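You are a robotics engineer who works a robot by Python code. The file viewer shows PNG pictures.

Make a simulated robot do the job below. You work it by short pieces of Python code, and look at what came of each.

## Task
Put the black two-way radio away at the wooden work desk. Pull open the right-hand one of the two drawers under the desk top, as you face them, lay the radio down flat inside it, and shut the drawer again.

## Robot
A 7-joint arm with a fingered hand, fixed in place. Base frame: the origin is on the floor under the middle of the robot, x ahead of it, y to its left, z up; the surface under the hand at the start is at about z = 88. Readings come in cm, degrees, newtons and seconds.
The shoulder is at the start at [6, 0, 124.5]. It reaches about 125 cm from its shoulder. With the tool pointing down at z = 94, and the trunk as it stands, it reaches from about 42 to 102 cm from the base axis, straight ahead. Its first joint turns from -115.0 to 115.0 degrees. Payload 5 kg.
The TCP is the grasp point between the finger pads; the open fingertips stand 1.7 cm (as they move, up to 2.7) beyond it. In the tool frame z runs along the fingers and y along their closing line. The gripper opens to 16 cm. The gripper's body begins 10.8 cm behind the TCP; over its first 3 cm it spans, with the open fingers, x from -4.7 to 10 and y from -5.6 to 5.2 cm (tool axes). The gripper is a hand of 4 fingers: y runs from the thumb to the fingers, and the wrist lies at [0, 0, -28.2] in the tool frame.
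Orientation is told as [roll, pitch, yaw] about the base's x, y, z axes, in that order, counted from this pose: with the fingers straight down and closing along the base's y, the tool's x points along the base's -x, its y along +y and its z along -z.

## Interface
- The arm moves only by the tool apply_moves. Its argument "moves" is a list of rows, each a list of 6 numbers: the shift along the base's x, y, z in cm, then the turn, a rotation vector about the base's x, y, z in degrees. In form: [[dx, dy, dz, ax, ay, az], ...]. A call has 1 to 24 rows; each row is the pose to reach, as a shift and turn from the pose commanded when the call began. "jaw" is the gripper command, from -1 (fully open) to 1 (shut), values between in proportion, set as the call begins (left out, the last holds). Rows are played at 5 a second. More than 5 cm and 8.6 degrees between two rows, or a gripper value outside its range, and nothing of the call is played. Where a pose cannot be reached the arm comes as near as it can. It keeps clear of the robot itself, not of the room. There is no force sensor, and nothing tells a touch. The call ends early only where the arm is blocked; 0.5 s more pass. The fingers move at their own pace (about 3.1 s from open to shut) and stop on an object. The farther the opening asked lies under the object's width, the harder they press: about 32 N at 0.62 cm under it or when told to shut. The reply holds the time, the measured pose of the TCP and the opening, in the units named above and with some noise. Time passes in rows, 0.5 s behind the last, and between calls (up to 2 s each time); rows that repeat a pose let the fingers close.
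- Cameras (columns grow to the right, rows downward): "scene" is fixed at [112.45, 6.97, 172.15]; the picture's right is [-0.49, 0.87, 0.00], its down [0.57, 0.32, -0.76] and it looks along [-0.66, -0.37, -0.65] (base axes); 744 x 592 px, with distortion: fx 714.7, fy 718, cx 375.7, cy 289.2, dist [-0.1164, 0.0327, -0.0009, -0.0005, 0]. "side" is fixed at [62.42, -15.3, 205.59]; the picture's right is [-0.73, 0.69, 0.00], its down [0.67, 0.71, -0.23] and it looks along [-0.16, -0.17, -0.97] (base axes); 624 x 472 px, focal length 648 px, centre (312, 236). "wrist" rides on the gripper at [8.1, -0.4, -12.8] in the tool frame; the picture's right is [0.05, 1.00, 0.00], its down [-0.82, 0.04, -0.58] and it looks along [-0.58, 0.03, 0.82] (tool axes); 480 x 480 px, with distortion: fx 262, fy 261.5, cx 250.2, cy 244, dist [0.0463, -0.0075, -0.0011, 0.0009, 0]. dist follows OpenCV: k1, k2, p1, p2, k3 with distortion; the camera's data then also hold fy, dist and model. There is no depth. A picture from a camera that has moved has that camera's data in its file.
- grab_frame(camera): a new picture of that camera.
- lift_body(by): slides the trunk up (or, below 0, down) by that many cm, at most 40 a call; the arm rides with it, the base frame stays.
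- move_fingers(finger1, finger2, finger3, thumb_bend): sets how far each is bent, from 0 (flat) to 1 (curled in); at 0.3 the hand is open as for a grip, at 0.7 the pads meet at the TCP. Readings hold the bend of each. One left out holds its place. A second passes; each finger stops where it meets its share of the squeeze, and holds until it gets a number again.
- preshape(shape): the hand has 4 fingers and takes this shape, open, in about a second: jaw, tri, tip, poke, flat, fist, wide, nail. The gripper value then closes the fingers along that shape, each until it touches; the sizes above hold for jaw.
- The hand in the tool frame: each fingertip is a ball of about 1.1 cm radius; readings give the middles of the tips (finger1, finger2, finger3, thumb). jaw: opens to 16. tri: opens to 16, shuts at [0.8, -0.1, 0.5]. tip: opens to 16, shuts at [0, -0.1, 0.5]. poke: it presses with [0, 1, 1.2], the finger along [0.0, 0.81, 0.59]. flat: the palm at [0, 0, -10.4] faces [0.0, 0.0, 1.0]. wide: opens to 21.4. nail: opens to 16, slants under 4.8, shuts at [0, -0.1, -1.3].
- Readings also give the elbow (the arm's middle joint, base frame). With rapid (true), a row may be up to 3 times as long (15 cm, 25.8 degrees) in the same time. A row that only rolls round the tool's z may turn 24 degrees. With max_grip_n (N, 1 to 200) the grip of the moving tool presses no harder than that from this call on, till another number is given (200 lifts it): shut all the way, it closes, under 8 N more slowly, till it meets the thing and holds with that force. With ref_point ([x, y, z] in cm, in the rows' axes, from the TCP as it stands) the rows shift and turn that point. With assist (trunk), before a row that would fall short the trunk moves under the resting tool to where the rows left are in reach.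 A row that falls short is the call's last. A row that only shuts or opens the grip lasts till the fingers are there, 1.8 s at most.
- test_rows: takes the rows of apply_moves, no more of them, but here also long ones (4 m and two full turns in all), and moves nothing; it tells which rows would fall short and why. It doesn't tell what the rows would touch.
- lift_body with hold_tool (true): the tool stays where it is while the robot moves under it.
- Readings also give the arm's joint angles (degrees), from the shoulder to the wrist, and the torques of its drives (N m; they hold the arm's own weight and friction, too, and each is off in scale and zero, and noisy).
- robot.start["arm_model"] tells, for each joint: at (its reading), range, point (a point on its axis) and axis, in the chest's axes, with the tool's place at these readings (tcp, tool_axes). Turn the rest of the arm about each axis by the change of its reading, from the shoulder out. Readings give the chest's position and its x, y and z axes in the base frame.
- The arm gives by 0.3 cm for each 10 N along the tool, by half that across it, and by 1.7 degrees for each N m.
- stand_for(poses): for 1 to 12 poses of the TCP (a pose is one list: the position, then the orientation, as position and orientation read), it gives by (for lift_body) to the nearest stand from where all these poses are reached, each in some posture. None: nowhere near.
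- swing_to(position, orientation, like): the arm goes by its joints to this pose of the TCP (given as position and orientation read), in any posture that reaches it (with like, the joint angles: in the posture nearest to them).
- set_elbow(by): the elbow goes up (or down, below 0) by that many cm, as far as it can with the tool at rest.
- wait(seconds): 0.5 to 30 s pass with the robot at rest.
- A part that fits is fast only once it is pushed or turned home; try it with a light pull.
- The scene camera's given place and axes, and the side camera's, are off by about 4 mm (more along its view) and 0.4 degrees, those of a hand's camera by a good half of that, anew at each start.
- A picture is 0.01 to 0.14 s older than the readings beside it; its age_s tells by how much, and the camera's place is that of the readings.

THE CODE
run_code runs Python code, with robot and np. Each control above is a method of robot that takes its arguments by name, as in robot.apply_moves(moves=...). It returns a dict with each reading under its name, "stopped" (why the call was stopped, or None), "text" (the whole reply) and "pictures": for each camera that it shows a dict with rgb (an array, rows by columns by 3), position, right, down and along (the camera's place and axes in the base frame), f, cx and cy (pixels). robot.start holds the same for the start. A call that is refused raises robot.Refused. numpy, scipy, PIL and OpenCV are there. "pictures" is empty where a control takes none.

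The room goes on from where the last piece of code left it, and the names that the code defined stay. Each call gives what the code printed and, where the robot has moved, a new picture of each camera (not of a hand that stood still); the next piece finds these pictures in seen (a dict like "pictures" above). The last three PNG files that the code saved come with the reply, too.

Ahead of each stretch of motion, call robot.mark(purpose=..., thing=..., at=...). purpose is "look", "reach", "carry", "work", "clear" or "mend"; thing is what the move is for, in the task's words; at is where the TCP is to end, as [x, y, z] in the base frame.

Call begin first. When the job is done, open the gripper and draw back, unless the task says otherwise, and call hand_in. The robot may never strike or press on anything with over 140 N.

Request:
begin()

```text
The code runs in /workdir/runs/start0.
t: 0.0
position: [14.35, -62.32, 112.31]
orientation: [0.0, 0.0, -0.1]
grip_width: 16.0
shape: jaw
bend: [0.3, 0.3, 0.3, 0.3]
fingertips: [[3.0, 8.94, 0.68], [-0.09, 8.94, 0.67], [-3.05, 8.97, 0.69], [-0.08, -9.22, 0.42]]
joint angles: [40.1, 38.3, -57.9, 106.0, 38.4, 57.8, 155.7]
joint torques: [4.01, -33.42, -9.12, -12.19, 0.61, 0.13, -0.11]
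elbow: [28.46, -24.01, 162.22]
trunk travel left (down, up): [-60.0, 39.0]
chest position: [-0.03, -0.0, 124.51]
chest axes: [[1.0, -0.0004, 0.0], [0.0004, 1.0, 0.0002], [0.0, -0.0002, 1.0]]
at 0 s; pictures: scene, wrist, side
```

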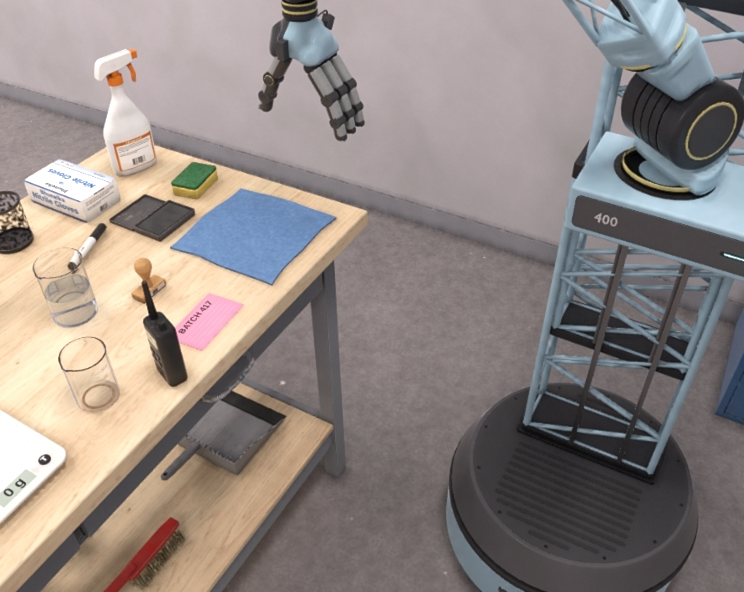

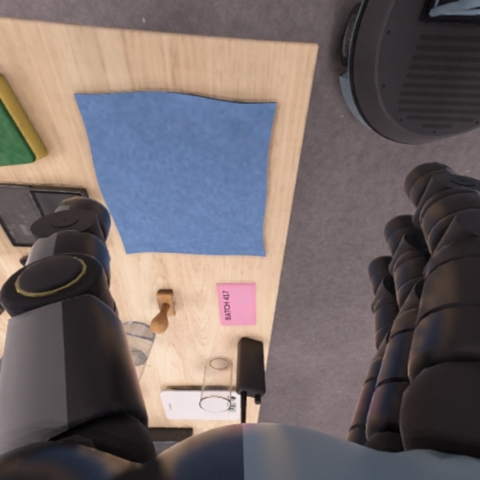

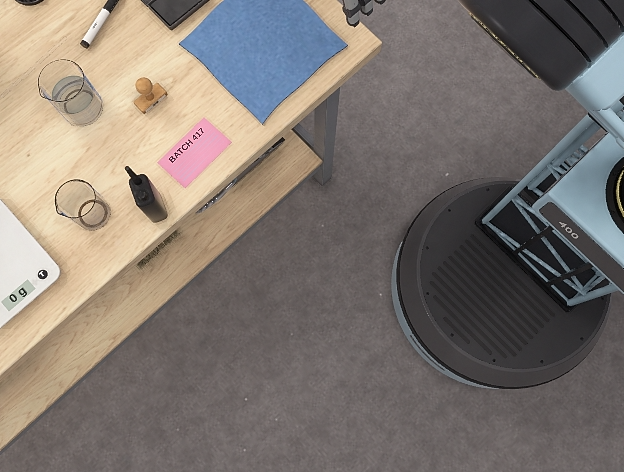

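```python
import cv2, json
from PIL import Image
s=robot.start
print(s.keys())
for k,v in s.items():
    if k not in('pictures','text'): print(k,v)
for c,p in s['pictures'].items():
    print(c,{k:v for k,v in p.items() if k!='rgb'})
def crop(rgb,box,sc,name,grid=None):
    x0,y0,x1,y1=box
    im=cv2.resize(rgb[y0:y1,x0:x1],None,fx=sc,fy=sc,interpolation=cv2.INTER_CUBIC)
    if grid:
        im=im.copy()
        for x in range((x0//grid+1)*grid,x1,grid):
            X=int((x-x0+.5)*sc); cv2.line(im,(X,0),(X,8),(255,255,0),1); cv2.putText(im,str(x),(X-12,20),0,0.4,(255,0,0),1)
        for y in range((y0//grid+1)*grid,y1,grid):
            Y=int((y-y0+.5)*sc); cv2.line(im,(0,Y),(8,Y),(255,255,0),1); cv2.putText(im,str(y),(10,Y+4),0,0.4,(255,0,0),1)
    Image.fromarray(im).save(name)
P=s['pictures']
crop(P['scene']['rgb'],(100,240,360,500),4,'a.png',20)
crop(P['side']['rgb'],(100,100,350,290),4,'b.png',20)
crop(P['scene']['rgb'],(0,380,260,592),4,'c.png',20)
```

```text
dict_keys(['stopped', 'text', 't', 'position', 'orientation', 'grip_width', 'shape', 'bend', 'fingertips', 'joint angles', 'joint torques', 'elbow', 'trunk travel left (down, up)', 'chest position', 'chest axes', 'pictures', 'arm_model'])
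stopped None
t 0.0
position [14.35, -62.32, 112.31]
orientation [0.0, 0.0, -0.1]
grip_width 16.0
shape jaw
bend [0.3, 0.3, 0.3, 0.3]
fingertips [[3.0, 8.94, 0.68], [-0.09, 8.94, 0.67], [-3.05, 8.97, 0.69], [-0.08, -9.22, 0.42]]
joint angles [40.1, 38.3, -57.9, 106.0, 38.4, 57.8, 155.7]
joint torques [4.01, -33.42, -9.12, -12.19, 0.61, 0.13, -0.11]
elbow [28.46, -24.01, 162.22]
trunk travel left (down, up) [-60.0, 39.0]
chest position [-0.03, -0.0, 124.51]
chest axes [[1.0, -0.0004, 0.0], [0.0004, 1.0, 0.0002], [0.0, -0.0002, 1.0]]
arm_model {'at': [40.12, 38.28, -57.92, 105.97, 38.42, 57.85, 155.67], 'range': [[-112.0, 112.0], [-18.0, 155.0], [-147.0, 147.0], [2.0, 147.0], [-164.0, 164.0], [-115.0, 115.0], [-172.0, 172.0]], 'point': [[6.0, 0.02, -9.99], [6.0, 0.02, 0.01], [13.09, -5.95, 11.77], [28.66, -23.86, 37.78], [25.22, -37.98, 32.8], [14.29, -62.15, 16.12], [14.3, -62.16, 9.12]], 'axis': [[0.0, -0.0002, -1.0], [0.6444, 0.7647, -0.0001], [0.4737, -0.399, 0.7851], [0.8509, -0.0225, -0.5249], [-0.3487, -0.7715, -0.5322], [0.9108, -0.4127, 0.0015], [0.0014, -0.0006, -1.0]], 'slides': [False, False, False, False, False, False, False], 'tcp': [14.33, -62.17, -12.05], 'tool_axes': [[-1.0, 0.0009, -0.0014], [0.0009, 1.0, -0.0006], [0.0014, -0.0006, -1.0]]}
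scene {'position': array([112.45,   6.97, 172.15]), 'right': array([-0.4906,  0.8714,  0.    ]), 'down': array([ 0.5658,  0.3185, -0.7605]), 'along': array([-0.6627, -0.3731, -0.6493]), 'f': 714.7, 'cx': 375.7, 'cy': 289.2, 'fy': 718.0, 'dist': array([-0.1164,  0.0327, -0.0009, -0.0005,  0.    ]), 'model': 'radial', 'age_s': 0.121}
wrist {'position': array([  6.21, -62.58, 125.26]), 'right': array([-5.270e-02,  9.986e-01,  7.000e-04]), 'down': array([0.8139, 0.0426, 0.5796]), 'along': array([ 0.5788,  0.0311, -0.8149]), 'f': 262.0, 'cx': 250.2, 'cy': 244.0, 'fy': 261.5, 'dist': array([ 0.0463, -0.0075, -0.0011,  0.0009,  0.    ]), 'model': 'radial', 'age_s': 0.134}
side {'position': array([ 62.42, -15.3 , 205.59]), 'right': array([-0.7272,  0.6865,  0.    ]), 'down': array([ 0.6674,  0.7069, -0.2341]), 'along': array([-0.1607, -0.1703, -0.9722]), 'f': 648.4, 'cx': 312.0, 'cy': 236.0, 'age_s': 0.114}
at 0 s; pictures: a.png, b.png, c.png
```

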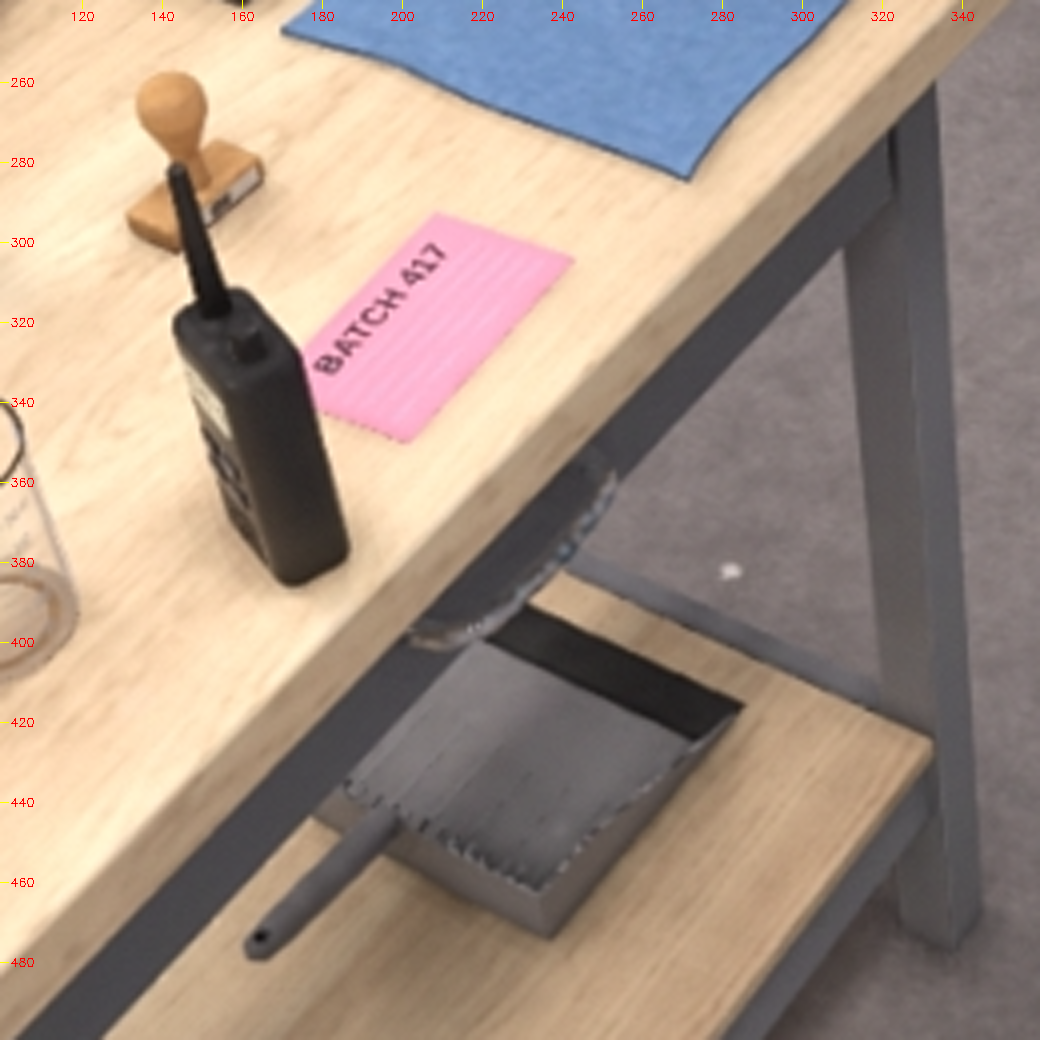

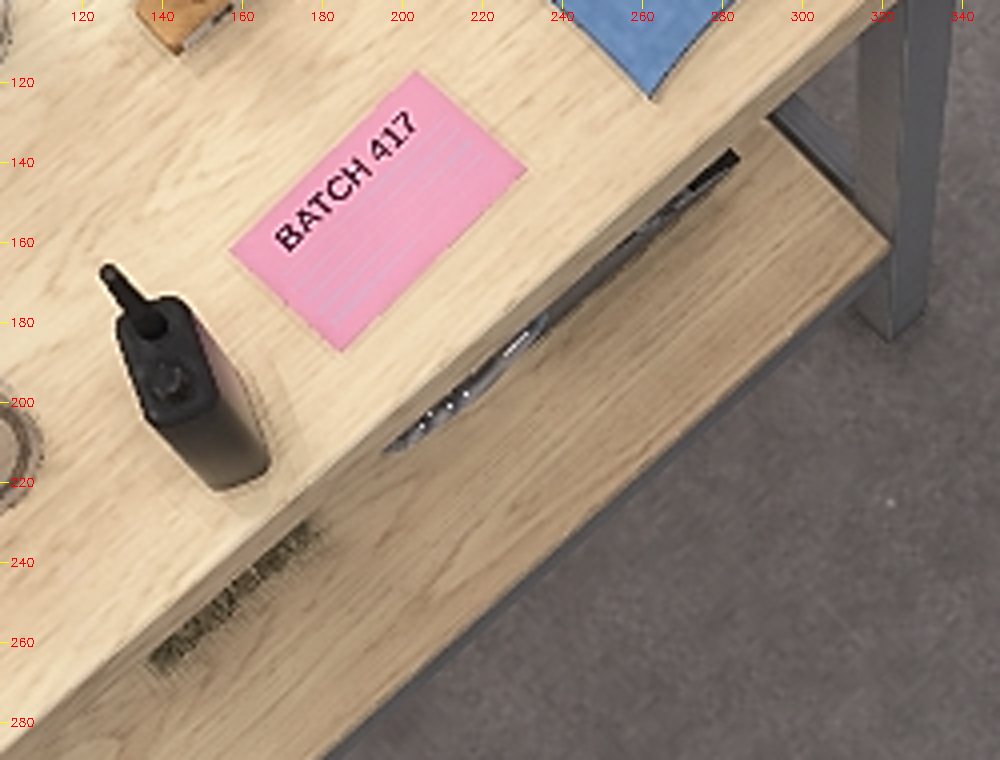

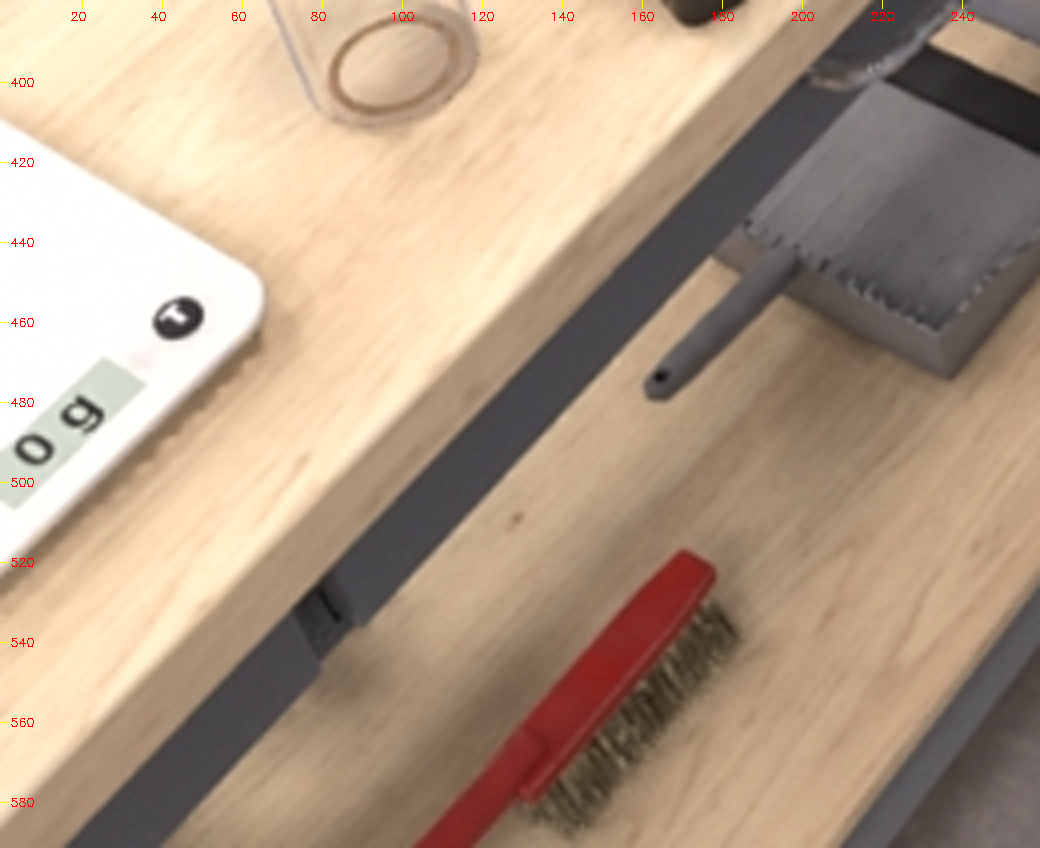

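```python
from scipy.spatial.transform import Rotation as Rot
from scipy.optimize import least_squares
np.set_printoptions(precision=2,suppress=True,linewidth=150)
def K(p): return np.array([[p['f'],0,p['cx']],[0,p.get('fy',p['f']),p['cy']],[0,0,1.]])
def D(p): return np.array(p.get('dist',np.zeros(5)),float)
def Rc(p): return np.array([p['right'],p['down'],p['along']],float)
def ray(p,uv):
    n=cv2.undistortPointsIter(np.array([[uv]],float),K(p),D(p),None,None,(3,100,1e-9))[0,0]
    d=Rc(p).T@np.array([n[0],n[1],1]); return np.array(p['position'],float),d/np.linalg.norm(d)
def proj(p,X):
    X=np.atleast_2d(np.array(X,float)); c=(X-p['position'])@Rc(p).T
    return cv2.projectPoints(c,np.zeros(3),np.zeros(3),K(p),D(p))[0][:,0]
def onpl(p,uv,ax,v):
    o,d=ray(p,uv); return o+d*(v-o[ax])/d[ax]
def tri(*obs):
    A=np.zeros((3,3));b=np.zeros(3);rs=[]
    for p,uv in obs:
        o,d=ray(p,uv);M=np.eye(3)-np.outer(d,d);A+=M;b+=M@o;rs.append((o,M))
    X=np.linalg.solve(A,b); return X,[round(float(np.linalg.norm(M@(X-o))),2) for o,M in rs]
S,Wc,Sd=P['scene'],P['wrist'],P['side']
crop(Wc['rgb'],(190,260,310,440),6,'a.png',10)
crop(S['rgb'],(190,340,270,410),12,'b.png',10)
crop(Sd['rgb'],(180,160,260,225),12,'c.png',10)
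print('card', tri((S,(208.3,292.5)),(Sd,(203.5,117))),tri((S,(242.8,304)),(Sd,(231,142))),tri((S,(201.5,350)),(Sd,(185,187.3))))
print('cloth',tri((S,(271.7,284.5)),(Sd,(262,124.5)),(Wc,(265,256))),tri((S,(169.5,247)),(Sd,(179,44)),(Wc,(126,253))))
print('ant',tri((S,(143.5,281.5)),(Sd,(126.3,167))))
print('knob',tri((S,(161.5,323)),(Sd,(141,193.5))))
print('corner',tri((S,(368,211)),(Sd,(382,42)),(Wc,(318,43))))
```

```text
card (array([ 41.85, -67.97,  87.46]), [0.09, 0.09]) (array([ 41.46, -60.28,  87.72]), [0.07, 0.07]) (array([ 53.91, -59.51,  87.46]), [0.08, 0.08])
cloth (array([ 34.91, -58.5 ,  88.33]), [0.13, 0.19, 0.11]) (array([ 35.43, -82.85,  88.28]), [0.17, 0.19, 0.11])
ant (array([ 59.9 , -61.83, 105.72]), [0.09, 0.09])
knob (array([ 60.89, -59.19,  99.49]), [0.23, 0.23])
corner (array([  5.06, -55.28,  87.73]), [0.13, 0.21, 0.25])
at 0 s; pictures: a.png, b.png, c.png
```

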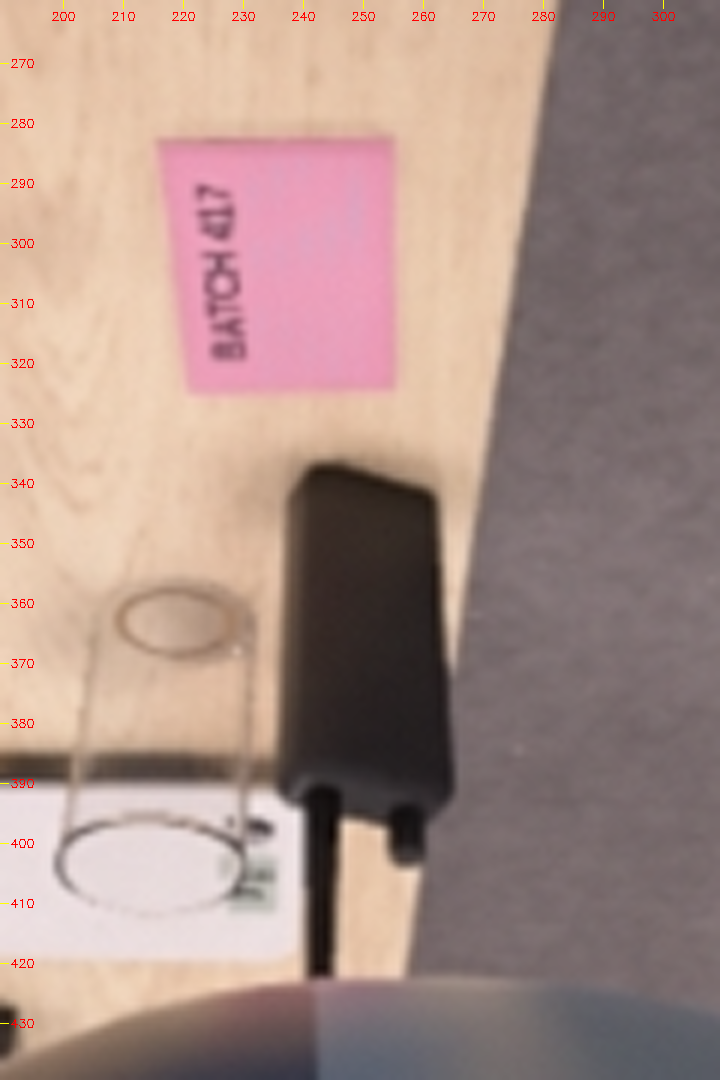

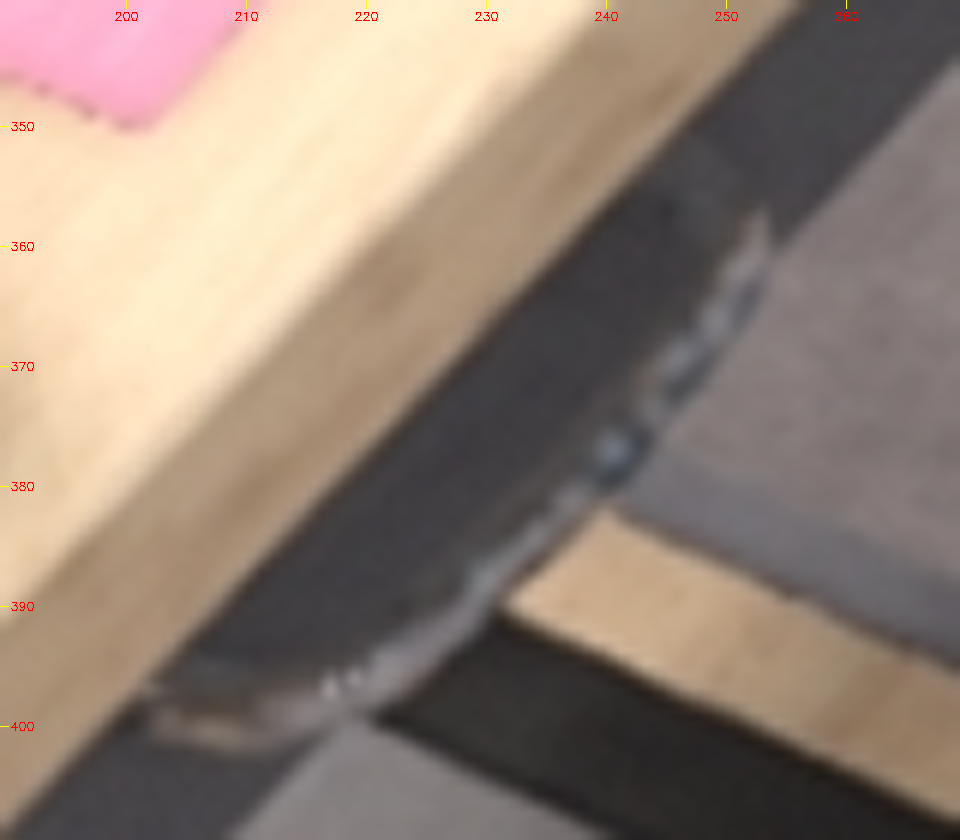

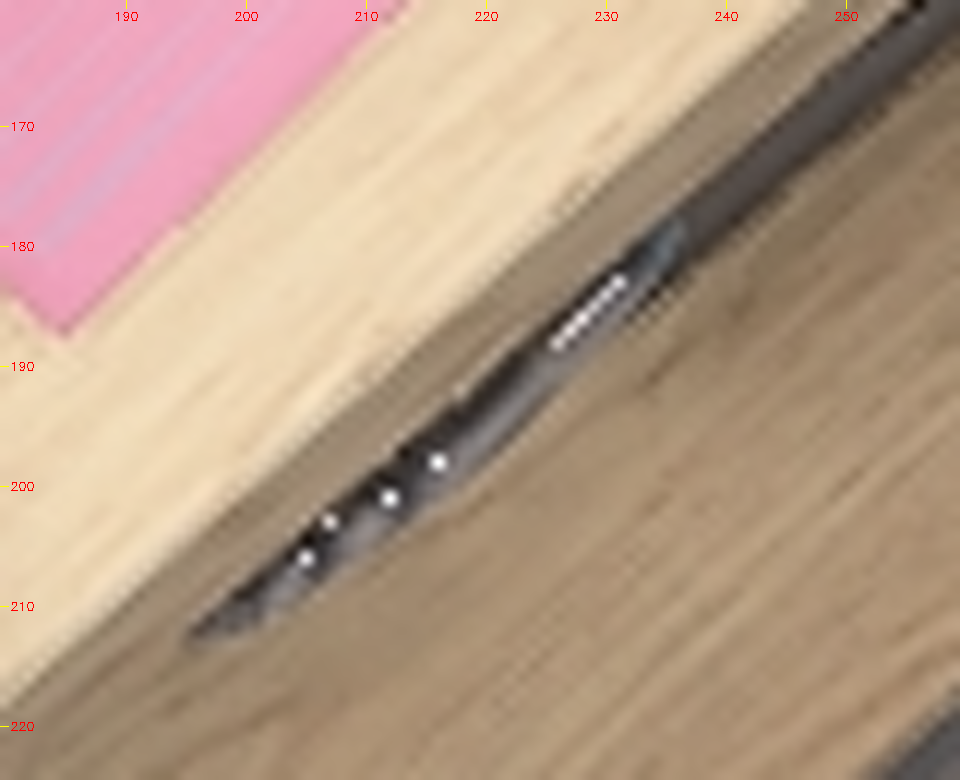

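```python
def avg(cam,n=8):
    ims=[]
    for i in range(n):
        r=robot.grab_frame(camera=cam); p=r['pictures'][cam]; ims.append(p['rgb'].astype(float))
    p=dict(p); p['rgb']=np.clip(np.mean(ims,0),0,255).astype(np.uint8); return p
def gam(rgb,g=0.55): return (255*(rgb/255.)**g).astype(np.uint8)
S=avg('scene');Sd=avg('side');Wc=avg('wrist',4)
S0,Sd0,W0=S,Sd,Wc
crop(gam(S['rgb']),(190,335,270,410),12,'a.png',10)
crop(gam(S['rgb']),(290,195,380,300),10,'b.png',10)
crop(gam(S['rgb']),(40,490,130,580),10,'c.png',10)
for uv in [(190,390.5),(237,340)]: print('S top edge',onpl(S,uv,2,87.6))
for uv in [(180,218.5),(246,160),(382,42)]: print('Sd top edge',onpl(Sd,uv,2,87.6))
for uv in [(283,260),(257.5,421),(318,43)]: print('W top edge',onpl(Wc,uv,2,87.6))
for uv in [(190,408),(256,340)]: print('S bottom edge',onpl(S,uv,1,-55.3))
```

```text
S top edge [ 61.88 -55.11  87.6 ]
S top edge [ 49.13 -55.58  87.6 ]
Sd top edge [ 58.67 -55.51  87.6 ]
Sd top edge [ 41.83 -55.64  87.6 ]
Sd top edge [  5.02 -55.54  87.6 ]
W top edge [ 36.26 -54.92  87.6 ]
W top edge [104.43 -55.    87.6 ]
W top edge [  4.93 -55.03  87.6 ]
S bottom edge [ 62.61 -55.3   84.01]
S bottom edge [ 44.78 -55.3   84.02]
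at 0 s; pictures: a.png, b.png, c.png
```

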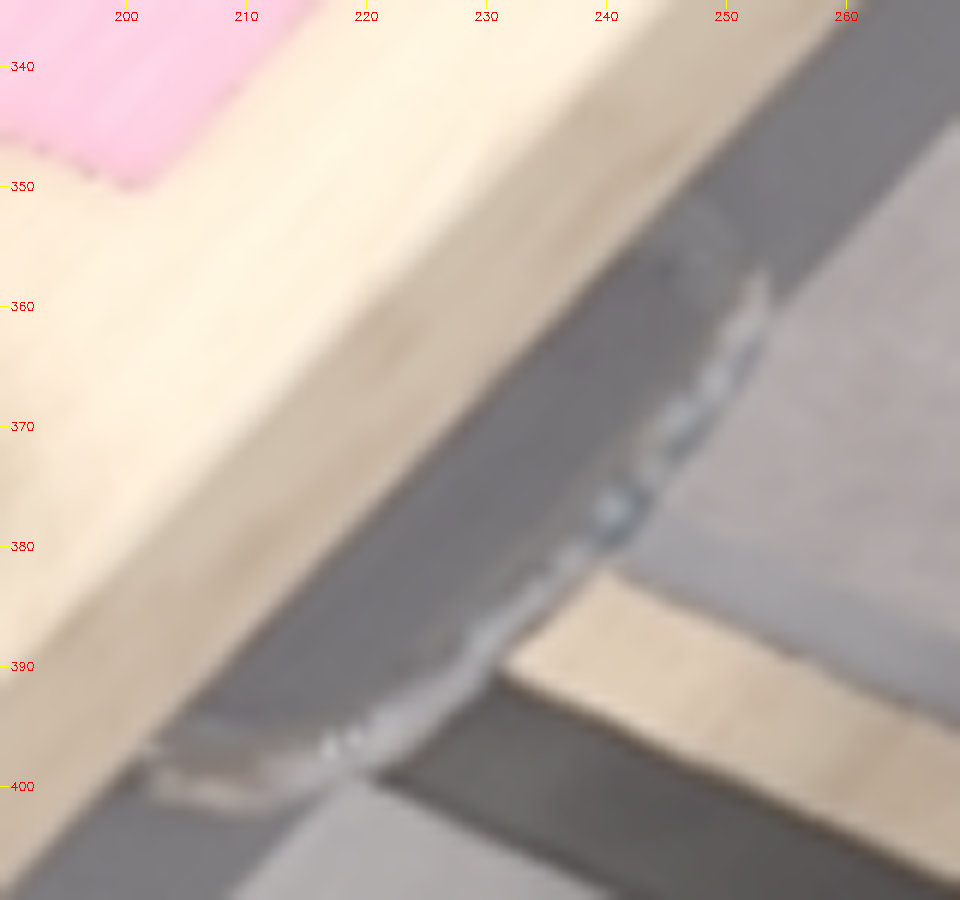

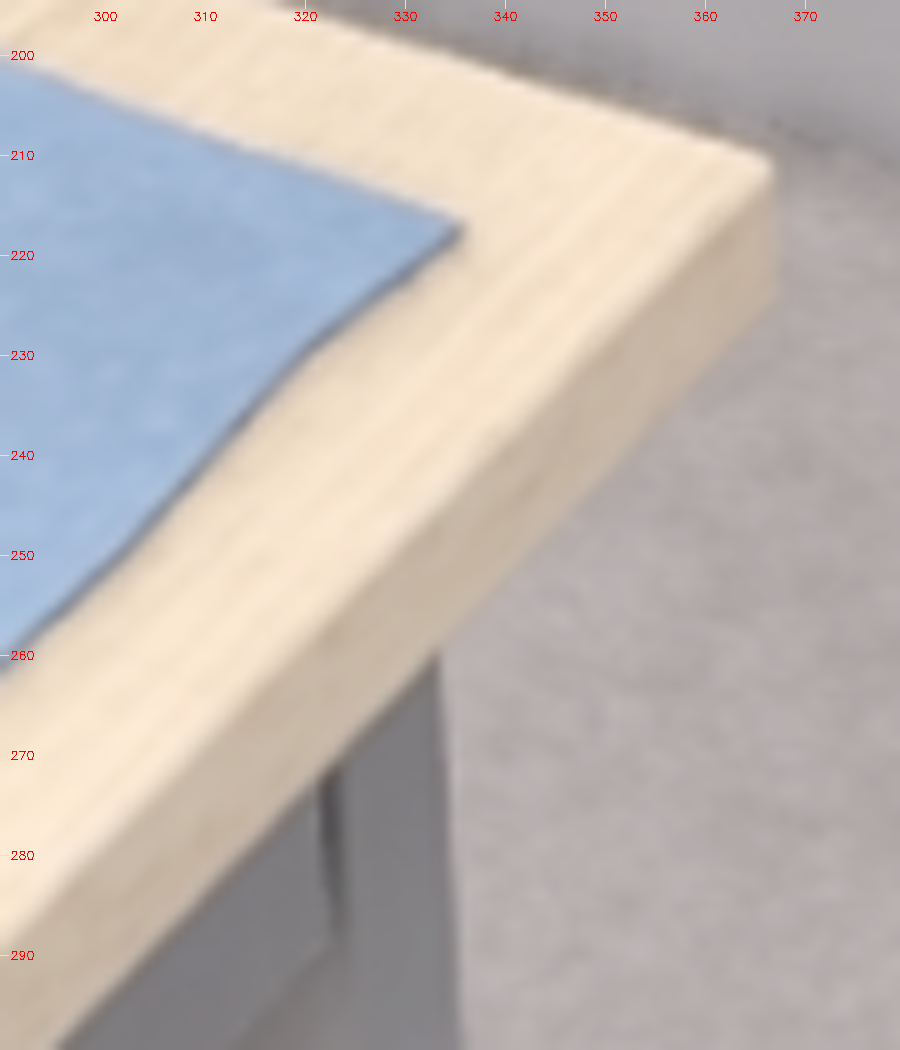

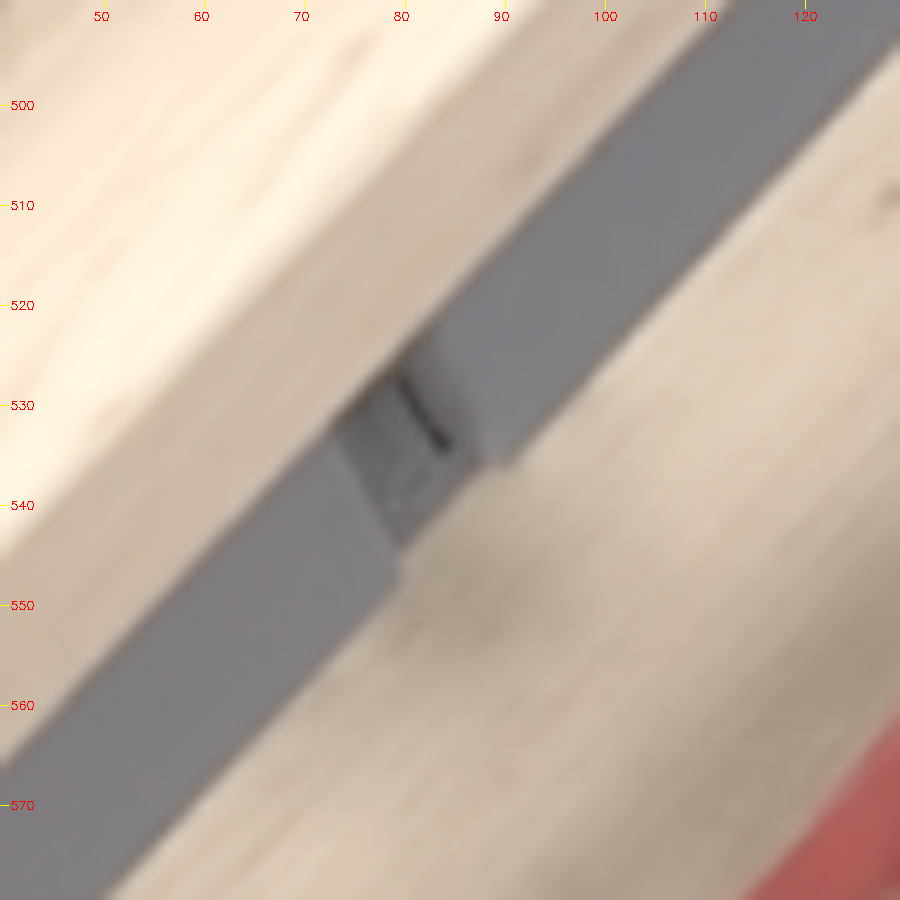

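```python
sc_pts=[(246,354),(250,358.5),(250,364),(246,371),(240.3,377.5),(235,382.5),(229,388),(222,393.7),(214,398.3),(208,399),(203,397.8)]
sd_pts=[(198,210),(201,208),(205,205.8),(210,202.5),(215,198.8),(220,194.5),(225,190),(230,185),(234,180.7)]
for z in (76,77,78,79,80):
    a=np.array([onpl(S,u,2,z)[:2] for u in sc_pts]); b=np.array([onpl(Sd,u,2,z)[:2] for u in sd_pts])
    print(z,'\n',a.T,'\n',b.T)
for y in (-57,-58,-59,-60,-61):
    print(y,onpl(S,(323.5,289),1,y),onpl(S,(90.5,536),1,y),onpl(S,(79.7,548),1,y))
# leg foot
print('foot',tri((S,(338,477)),(Sd,(322,185))))
print('shelf corner',tri((S,(333,425)),(Sd,(322,160))))
```

```text
76 
 [[ 42.59  43.15  44.29  46.08  47.89  49.34  50.94  52.64  54.2   54.87  55.1 ]
 [-60.37 -59.01 -58.16 -57.73 -57.66 -57.75 -57.88 -58.13 -58.7  -59.52 -60.48]] 
 [[ 54.4   53.66  52.74  51.52  50.23  48.85  47.44  45.95  44.71]
 [-58.28 -58.18 -57.97 -57.79 -57.68 -57.67 -57.69 -57.79 -57.92]]
77 
 [[ 43.31  43.87  45.    46.77  48.56  50.    51.58  53.26  54.81  55.47  55.69]
 [-59.67 -58.32 -57.48 -57.06 -56.99 -57.08 -57.21 -57.46 -58.01 -58.83 -59.78]] 
 [[ 54.46  53.73  52.82  51.6   50.32  48.95  47.55  46.08  44.85]
 [-57.95 -57.85 -57.64 -57.46 -57.35 -57.34 -57.36 -57.46 -57.59]]
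78 
 [[ 44.04  44.59  45.71  47.46  49.23  50.66  52.22  53.88  55.41  56.07  56.29]
 [-58.97 -57.63 -56.8  -56.39 -56.32 -56.41 -56.53 -56.78 -57.33 -58.14 -59.08]] 
 [[ 54.52  53.8   52.89  51.68  50.42  49.06  47.67  46.2   44.98]
 [-57.62 -57.52 -57.31 -57.14 -57.03 -57.01 -57.03 -57.13 -57.26]]
79 
 [[ 44.77  45.32  46.42  48.15  49.9   51.31  52.86  54.5   56.02  56.66  56.89]
 [-58.27 -56.95 -56.12 -55.71 -55.65 -55.74 -55.86 -56.1  -56.65 -57.45 -58.37]] 
 [[ 54.58  53.86  52.97  51.77  50.51  49.16  47.79  46.33  45.12]
 [-57.29 -57.19 -56.98 -56.81 -56.7  -56.69 -56.71 -56.81 -56.93]]
80 
 [[ 45.49  46.04  47.12  48.84  50.57  51.97  53.5   55.13  56.63  57.26  57.48]
 [-57.57 -56.26 -55.45 -55.04 -54.97 -55.06 -55.18 -55.42 -55.97 -56.76 -57.67]] 
 [[ 54.64  53.93  53.04  51.85  50.6   49.27  47.9   46.46  45.26]
 [-56.96 -56.86 -56.65 -56.48 -56.37 -56.36 -56.38 -56.48 -56.6 ]]
-57 [ 20.64 -57.    77.1 ] [ 85.63 -57.    77.12] [ 87.9  -57.    77.03]
-58 [ 19.2  -58.    75.62] [ 85.21 -58.    75.63] [ 87.51 -58.    75.54]
-59 [ 17.77 -59.    74.13] [ 84.79 -59.    74.15] [ 87.13 -59.    74.05]
-60 [ 16.33 -60.    72.65] [ 84.37 -60.    72.66] [ 86.74 -60.    72.57]
-61 [ 14.9  -61.    71.16] [ 83.95 -61.    71.18] [ 86.36 -61.    71.08]
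foot (array([ 13.85, -61.37,  -0.11]), [0.4, 0.4])
shelf corner (array([ 14.  , -61.79,  23.27]), [0.36, 0.36])
at 0 s; pictures: none, as the robot has not moved
```

```python
AM=s['arm_model']
q0=np.array(AM['at']);pts=np.array(AM['point']);axs=np.array(AM['axis']);axs/=np.linalg.norm(axs,axis=1)[:,None]
rng=np.array(AM['range'])
T0=np.array(AM['tool_axes']).T; T0=Rot.from_matrix(T0).as_matrix()
CH=np.array([0,0,124.5])
def fk(q,ch=CH):
    R=np.eye(3);t=np.zeros(3);J=[]
    for i in range(7):
        J.append(R@pts[i]+t+ch)
        Ri=Rot.from_rotvec(axs[i]*np.radians(q[i]-q0[i])).as_matrix()
        t=t+R@(pts[i]-Ri@pts[i]);R=R@Ri
    return R@np.array(AM['tcp'])+t+ch,R@T0,np.array(J)
RB=np.diag([-1.,1,-1])
def o2R(o): return Rot.from_euler('xyz',o,degrees=True).as_matrix()@RB
def R2o(R): return Rot.from_matrix(R@RB).as_euler('xyz',degrees=True)
def mkR(z,x):
    z=np.array(z,float);z/=np.linalg.norm(z);x=np.array(x,float);x-=z*(x@z);x/=np.linalg.norm(x);return np.array([x,np.cross(z,x),z]).T
def ik(p,R,qi,ch=CH,w=0.003):
    def f(q):
        a,b,_=fk(q,ch); return np.r_[a-p,Rot.from_matrix(b@R.T).as_rotvec()*30,w*(q-qi)]
    r=least_squares(f,np.clip(qi,rng[:,0]+.1,rng[:,1]-.1),bounds=(rng[:,0],rng[:,1]));return r.x,np.linalg.norm(r.fun[:6])
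crop(gam(S['rgb']),(130,270,200,395),8,'a.png',10)
crop(gam(Sd['rgb']),(115,155,180,230),12,'b.png',10)
crop(gam(Wc['rgb']),(225,325,280,425),10,'c.png',10)
```

```text
at 0 s; pictures: a.png, b.png, c.png
```

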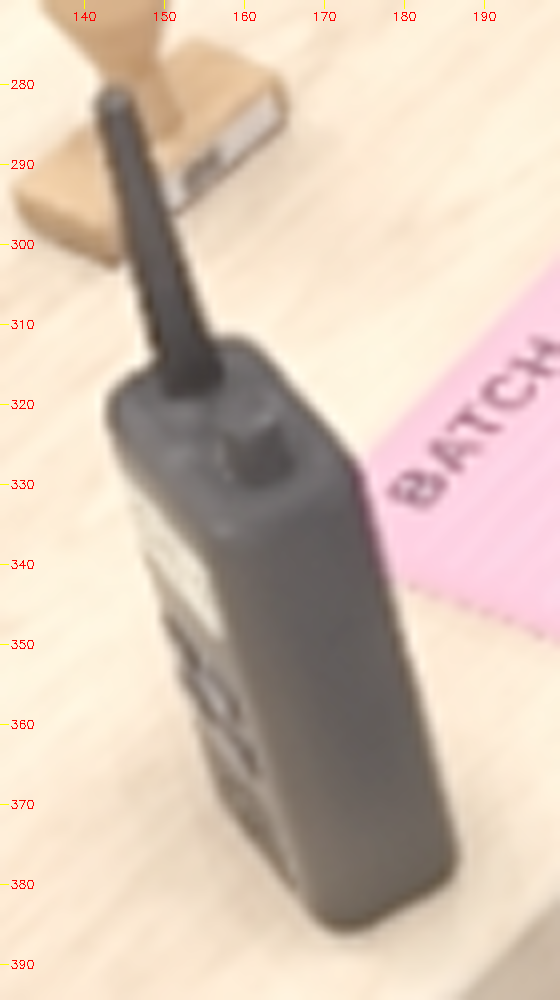

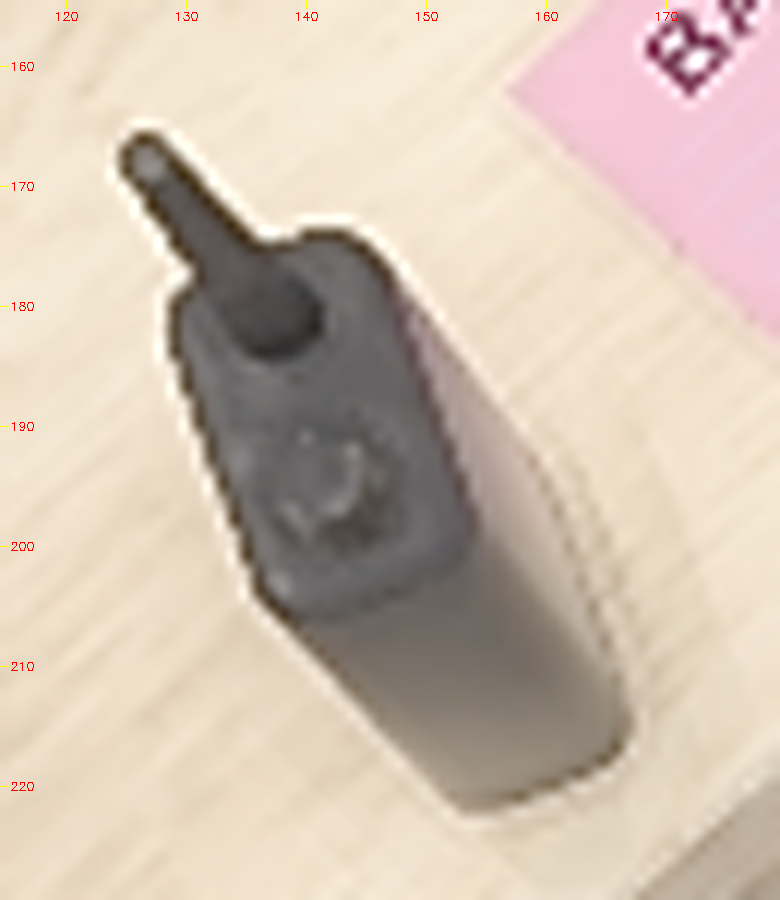

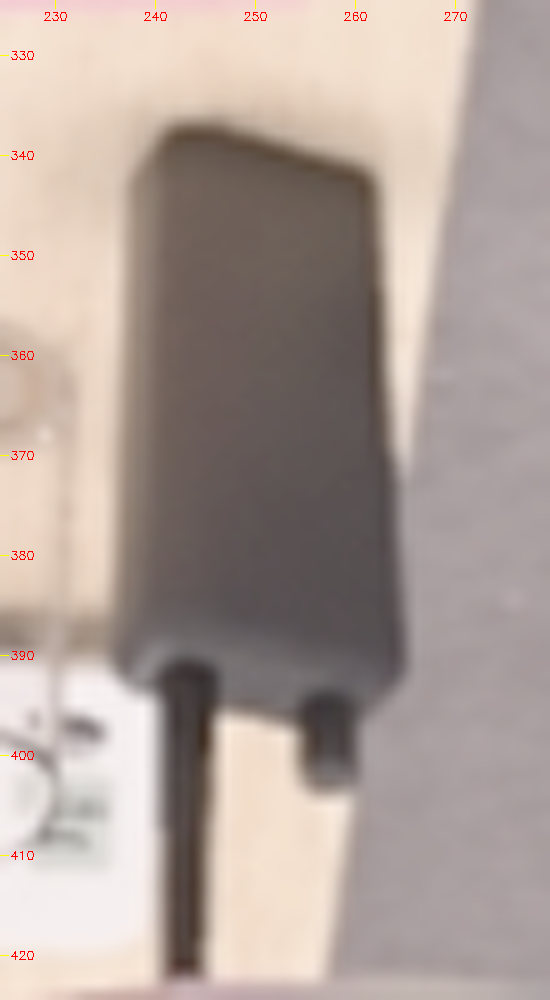

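```python
from scipy.spatial import ConvexHull
def rbox(c,yaw,t,w,h,r=0.6,z0=87.6):
    P_=[]
    ds=np.array([[np.cos(a)*np.cos(b),np.sin(a)*np.cos(b),np.sin(b)] for a in np.linspace(0,2*np.pi,16,endpoint=False) for b in np.linspace(-np.pi/2,np.pi/2,7)])
    for sx in(-1,1):
        for sy in(-1,1):
            for z in (r,h-r): P_.append(np.array([sx*(t/2-r),sy*(w/2-r),z])+r*ds)
    P_=np.vstack(P_); return Rot.from_euler('z',yaw,degrees=True).apply(P_)+[c[0],c[1],z0]
oS=[(142.7,321),(144.5,317.5),(158,311.3),(162,313),(168,320.5),(174.3,328),(180,352),(186.7,377),(185,380.5),(179,383.5),(172.5,386.3),(168,384),(162,376.5),(157,369),(147,335)]
oD=[(128.4,181),(131,191),(135.3,203.5),(145,213.5),(153,222),(160,220.7),(166,218),(167.3,215),(164,205),(159,193),(152,183.5),(146,175.3),(142,173.5)]
oW=[(237.7,343),(242,337),(250,338.5),(261.5,341.5),(263,360),(265,390),(235.6,389),(236.7,365),(250,395.8)]
def sd(p,X,o):
    h=ConvexHull(proj(p,X)); return (np.array(o)@h.equations[:,:2].T+h.equations[:,2]).max(1)
def f(v):
    X=rbox(v[:2],*v[2:6]); 
    return np.r_[sd(S,X+[v[6],v[7],0],oS),sd(Sd,X+[v[8],v[9],0],oD),sd(Wc,X+[v[10],v[11],0],oW),v[6:12]*1.5]
r=least_squares(f,np.r_[60.4,-60.5,-22,3.3,5.3,11,np.zeros(6)],diff_step=None)
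print(r.x,np.abs(r.fun).max())
rad=r.x
# other things
print('beaker',onpl(Sd,(93,213),2,87.8),onpl(S,(98,396),2,87.8),'rim',tri((S,(83,354)),(Sd,(76,198))))
print('stamp',tri((S,(142.5,266)),(Sd,(144,86))))
print('beaker2',onpl(Sd,(82,107),2,87.8))
for name,p,R in [('h opt1',[49.6,-58,76.6],mkR([0,-1,-.15],[1,0,0])),('h opt2',[49.6,-58,76.6],mkR([0,-1,-.15],[-1,0,0])),
  ('h opt1 out',[49.6,-30,76.6],mkR([0,-1,-.15],[1,0,0])),('h opt2 out',[49.6,-30,76.6],mkR([0,-1,-.15],[-1,0,0])),
  ('radio',[60.4,-60.5,93.5],mkR([.92,-.39,-.27],[0,0,1])),('place',[50,-45,75],mkR([-.27,0,-1],[1,0,0])),('place2',[50,-45,75],mkR([0,.27,-1],[0,-1,0]))]:
    for q7 in (150,0):
        qi=q0.copy();qi[6]=q7
        q,e=ik(np.array(p),R,qi); print(name,q,round(e,2),'elbow',fk(q)[2][3])
```

```text
[ 60.94 -59.89 -22.24   3.18   5.47  11.59  -0.18   0.07  -0.33  -0.29   0.51   0.21] 0.7695912077008484
beaker [ 69.9  -67.51  87.8 ] [ 70.29 -66.93  87.8 ] rim (array([ 69.74, -67.82,  96.28]), [0.14, 0.14])
stamp (array([ 46.9 , -77.86,  93.28]), [0.05, 0.05])
beaker2 [ 57.9  -85.86  87.8 ]
h opt1 [-26.64 126.95 -67.09  99.42   5.91   5.98 126.15] 0.0 elbow [42.54 13.89 93.16]
h opt1 [ -6.36  99.46 -43.59  99.42  85.44 -36.89  19.64] 0.0 elbow [ 54.75   2.46 113.22]
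h opt2 [ 48.14  83.92  14.14  99.41  44.15 -93.46 172.  ] 0.01 elbow [ 40.21 -36.57 125.64]
h opt2 [-25.64 125.1  -65.83  99.43 164.    -6.16 146.48] 0.01 elbow [43.61 13.69 94.36]
h opt1 out [-54.44 110.99 -48.6  110.66  -8.52  23.94 141.87] 0.0 elbow [ 35.15  35.22 103.96]
h opt1 out [-25.38  89.01 -24.94 110.66 106.41 -51.48  10.03] 0.0 elbow [ 51.94  19.8  121.46]
h opt2 out [-43.74 100.84 -40.38 110.66 134.91 -31.15 172.  ] 0.0 elbow [ 42.91  31.47 111.88]
h opt2 out [-48.28 104.85 -43.97 110.66 147.89 -27.13 161.7 ] 0.01 elbow [ 39.82  33.44 108.71]
radio [ 31.93  67.89 -33.03 109.47 -27.23 -82.18 120.71] 0.0 elbow [ 45.16 -27.16 139.95]
radio [ 34.35  66.51 -30.06 109.48 151.34  80.89 -61.78] 0.0 elbow [ 43.81 -28.43 140.99]
place [36.27 63.6  -6.72 94.01 -6.38 34.39 55.76] 0.0 elbow [ 43.29 -27.96 142.87]
place [ 13.49  72.63 -38.95  94.01  45.25  43.02  18.11] 0.0 elbow [ 52.67 -13.96 136.21]
place2 [ 38.68  64.77 -15.33  93.81  38.73  40.81  99.55] 0.0 elbow [ 41.92 -30.2  142.03]
place2 [ 21.98  72.88 -39.37  93.82  65.68  55.83  84.07] 0.0 elbow [ 50.12 -20.75 136.02]
at 0 s; pictures: none, as the robot has not moved
```

```python
from scipy.interpolate import CubicSpline,PchipInterpolator
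from scipy.spatial.transform import Slerp,RotationSpline
cmd=[np.array(s['position'],float),o2R(s['orientation'])]
last=s
def path(keys,start=None,v=4.0,w=7.5,ease=True,n=None):
    st=start or cmd
    ps=np.array([st[0]]+[np.array(k[0],float) for k in keys]);Rs=Rot.from_matrix([st[1]]+[k[1] for k in keys])
    d=np.maximum(np.linalg.norm(np.diff(ps,axis=0),axis=1)/v,np.degrees((Rs[1:]*Rs[:-1].inv()).magnitude())/w)
    t=np.r_[0,np.cumsum(d)]
    cp=PchipInterpolator(t,ps) if len(t)>2 else (lambda u: ps[0]+np.outer(u/t[-1],ps[1]-ps[0]))
    cr=RotationSpline(t,Rs) if len(t)>2 else Slerp(t,Rs)
    u=np.linspace(0,t[-1],600);Pp=cp(u);Rr=cr(u)
    L=np.r_[0,np.cumsum(np.maximum(np.linalg.norm(np.diff(Pp,axis=0),axis=1)/v,np.degrees((Rr[1:]*Rr[:-1].inv()).magnitude())/w))]
    if n is None: n=int(np.ceil(L[-1]+(1.6 if ease else 0)))
    wts=np.ones(n)
    if ease and n>=4: wts[0]=.55;wts[-1]=.35;wts[-2]=.7
    uu=np.interp(np.cumsum(wts)/wts.sum()*L[-1],L,u);uu[-1]=t[-1]
    return list(zip(cp(uu),cr(uu).as_matrix()))
def rows(poses,start=None):
    st=start or cmd
    return [[float(x) for x in np.r_[p-st[0],Rot.from_matrix(R@st[1].T).as_rotvec(degrees=True)]] for p,R in poses]
def show(r):
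    for k in ('stopped','t','position','orientation','grip_width','bend','fingertips','joint angles','joint torques','elbow','chest position'): print(k,r.get(k))
def go(poses,**kw):
    global cmd,last
    r=robot.apply_moves(moves=rows(poses),**kw); cmd=[np.array(poses[-1][0]),np.array(poses[-1][1])]; last=r
    print(r['text']); print('cmd',cmd[0],R2o(cmd[1])); return r
def sim(poses,q,pr=True):
    q=np.array(q,float);pp,RR,_=fk(q)
    for p,R in poses:
        sl=Slerp([0,1],Rot.from_matrix([RR,R]))
        for a in (.33,.67,1): q,e=ik(pp+(p-pp)*a,sl(a).as_matrix(),q,w=0.01)
        pp,RR=p,R
        if pr: print(p,np.round(q),round(e,2),fk(q)[2][3])
    return q
RH2=mkR([0,-1,0],[-1,0,0]);RH1=mkR([0,-1,0],[1,0,0])
Rm=Rot.from_euler('x',-40,degrees=True).as_matrix()@RB
pa=path([([33,-48,101],Rm),([49.6,-45,77.0],RH2)])
print(len(pa));qh=sim(pa,q0)
print(robot.test_rows(moves=rows(pa))['text'])
RR_=mkR(Rot.from_euler('z',-22.2,degrees=True).apply([np.cos(.26),0,-np.sin(.26)]),[0,0,1])
pb=path([([49.6,-58,76.6],RH2)],start=pa[-1],n=2)+path([([49.6,-30,76.6],RH2)],start=([49.6,-58,76.6],RH2),n=3)
qh=sim(pb,qh)
print(robot.test_rows(moves=rows(pa[1::2]+pa[-1:]+pb)))
```

```text
16
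[ 15.82 -60.89 111.8 ] [ 37.  37. -58. 110.  39.  53. 156.] 0.0 [ 29.11 -21.77 163.26]
[ 18.48 -58.34 110.72] [ 30.  33. -59. 117.  42.  43. 157.] 0.0 [ 29.41 -17.95 165.  ]
[ 21.13 -55.89 109.42] [ 24.  31. -59. 124.  45.  33. 157.] 0.0 [ 29.34 -14.65 166.34]
[ 23.79 -53.57 107.9 ] [ 20.  28. -57. 129.  49.  22. 156.] 0.0 [ 28.93 -12.18 167.35]
[ 26.48 -51.46 106.15] [ 20.  26. -49. 134.  56.  10. 154.] 0.01 [ 27.66 -11.27 168.26]
[ 29.22 -49.66 104.15] [ 31.  23. -29. 138.  54.  -8. 159.] 0.02 [ 24.67 -13.55 168.98]
[ 32.01 -48.32 101.87] [ 34.  26. -18. 141.  48. -22. 172.] 0.0 [ 26.7  -15.46 167.43]
[ 34.77 -47.52  99.33] [ 44.  32.   0. 141.  52. -40. 172.] 0.01 [ 27.59 -20.89 164.59]
[ 37.34 -46.86  96.55] [ 53.  41.  16. 140.  53. -59. 172.] 0.01 [ 28.59 -27.96 159.39]
[ 39.73 -46.3   93.6 ] [ 57.  52.  25. 137.  53. -77. 172.] 0.01 [ 30.18 -34.13 152.07]
[ 41.96 -45.84  90.5 ] [ 58.  63.  28. 132.  50. -91. 172.] 0.0 [ 32.25 -37.9  144.08]
[ 44.04 -45.48  87.29] [  57.   72.   29.  127.   48. -102.  172.] 0.0 [ 34.52 -39.37 136.57]
[ 45.98 -45.22  83.99] [  54.   79.   28.  120.   45. -109.  172.] 0.0 [ 36.76 -39.16 129.91]
[ 47.81 -45.06  80.61] [  51.   86.   27.  112.   44. -115.  172.] 0.0 [ 38.85 -37.81 124.02]
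[ 49.01 -45.01  78.21] [  48.   90.   24.  106.   44. -115.  172.] 0.65 [ 40.83 -35.83 121.02]
[ 49.6 -45.   77. ] [  46.   91.   23.  103.   45. -115.  172.] 0.96 [ 41.8  -34.68 119.51]
would fall short: row 15, 16 (row 15: joint 6, 7 at its end (1 is at the shoulder); short by 0.8 cm and 2.0 degrees; another posture of the arm reaches the last pose; with assist the robot looks for a place from which the rows are in reach)
fingertips at the last pose, as now bent (base frame): [[46.6, -45.6, 68.1], [49.6, -45.6, 68.1], [52.6, -45.6, 68.1], [49.6, -45.3, 86.3]]
[ 49.6 -51.5  76.8] [  49.   90.   20.   99.   42. -110.  171.] 0.0 [ 40.16 -36.37 120.19]
[ 49.6 -58.   76.6] [  51.   90.   17.   95.   39. -104.  169.] 0.0 [ 38.56 -37.88 120.81]
[ 49.6  -48.67  76.6 ] [  48.   91.   22.  101.   42. -113.  172.] 0.0 [ 40.66 -35.79 119.35]
[ 49.6  -39.33  76.6 ] [  41.   91.   24.  104.   51. -115.  172.] 3.13 [ 44.58 -31.55 119.49]
[ 49.6 -30.   76.6] [  32.   91.   26.  104.   63. -115.  172.] 6.18 [ 49.36 -24.6  119.57]
{'stopped': None, 'text': 'would fall short: row 8, 9, 13, 14 (row 8: joint 6, 7 at its end (1 is at the shoulder); short by 2.7 cm and 5.0 degrees; another posture of the arm reaches the last pose; with assist the robot looks for a place from which the rows are in reach)\nfingertips at the last pose, as now bent (base frame): [[46.6, -30.6, 67.7], [49.6, -30.6, 67.7], [52.6, -30.6, 67.7], [49.6, -30.3, 85.9]]', 'would fall short': 'row 8, 9, 13, 14 (row 8: joint 6, 7 at its end (1 is at the shoulder); short by 2.7 cm and 5.0 degrees; another posture of the arm reaches the last pose; with assist the robot looks for a place from which the rows are in reach)', 'fingertips at the last pose, as now bent (base frame)': [[46.6, -30.6, 67.7], [49.6, -30.6, 67.7], [52.6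, -30.6, 67.7], [49.6, -30.3, 85.9]], 'pictures': {}}
at 0 s; pictures: scene, wrist, side
```

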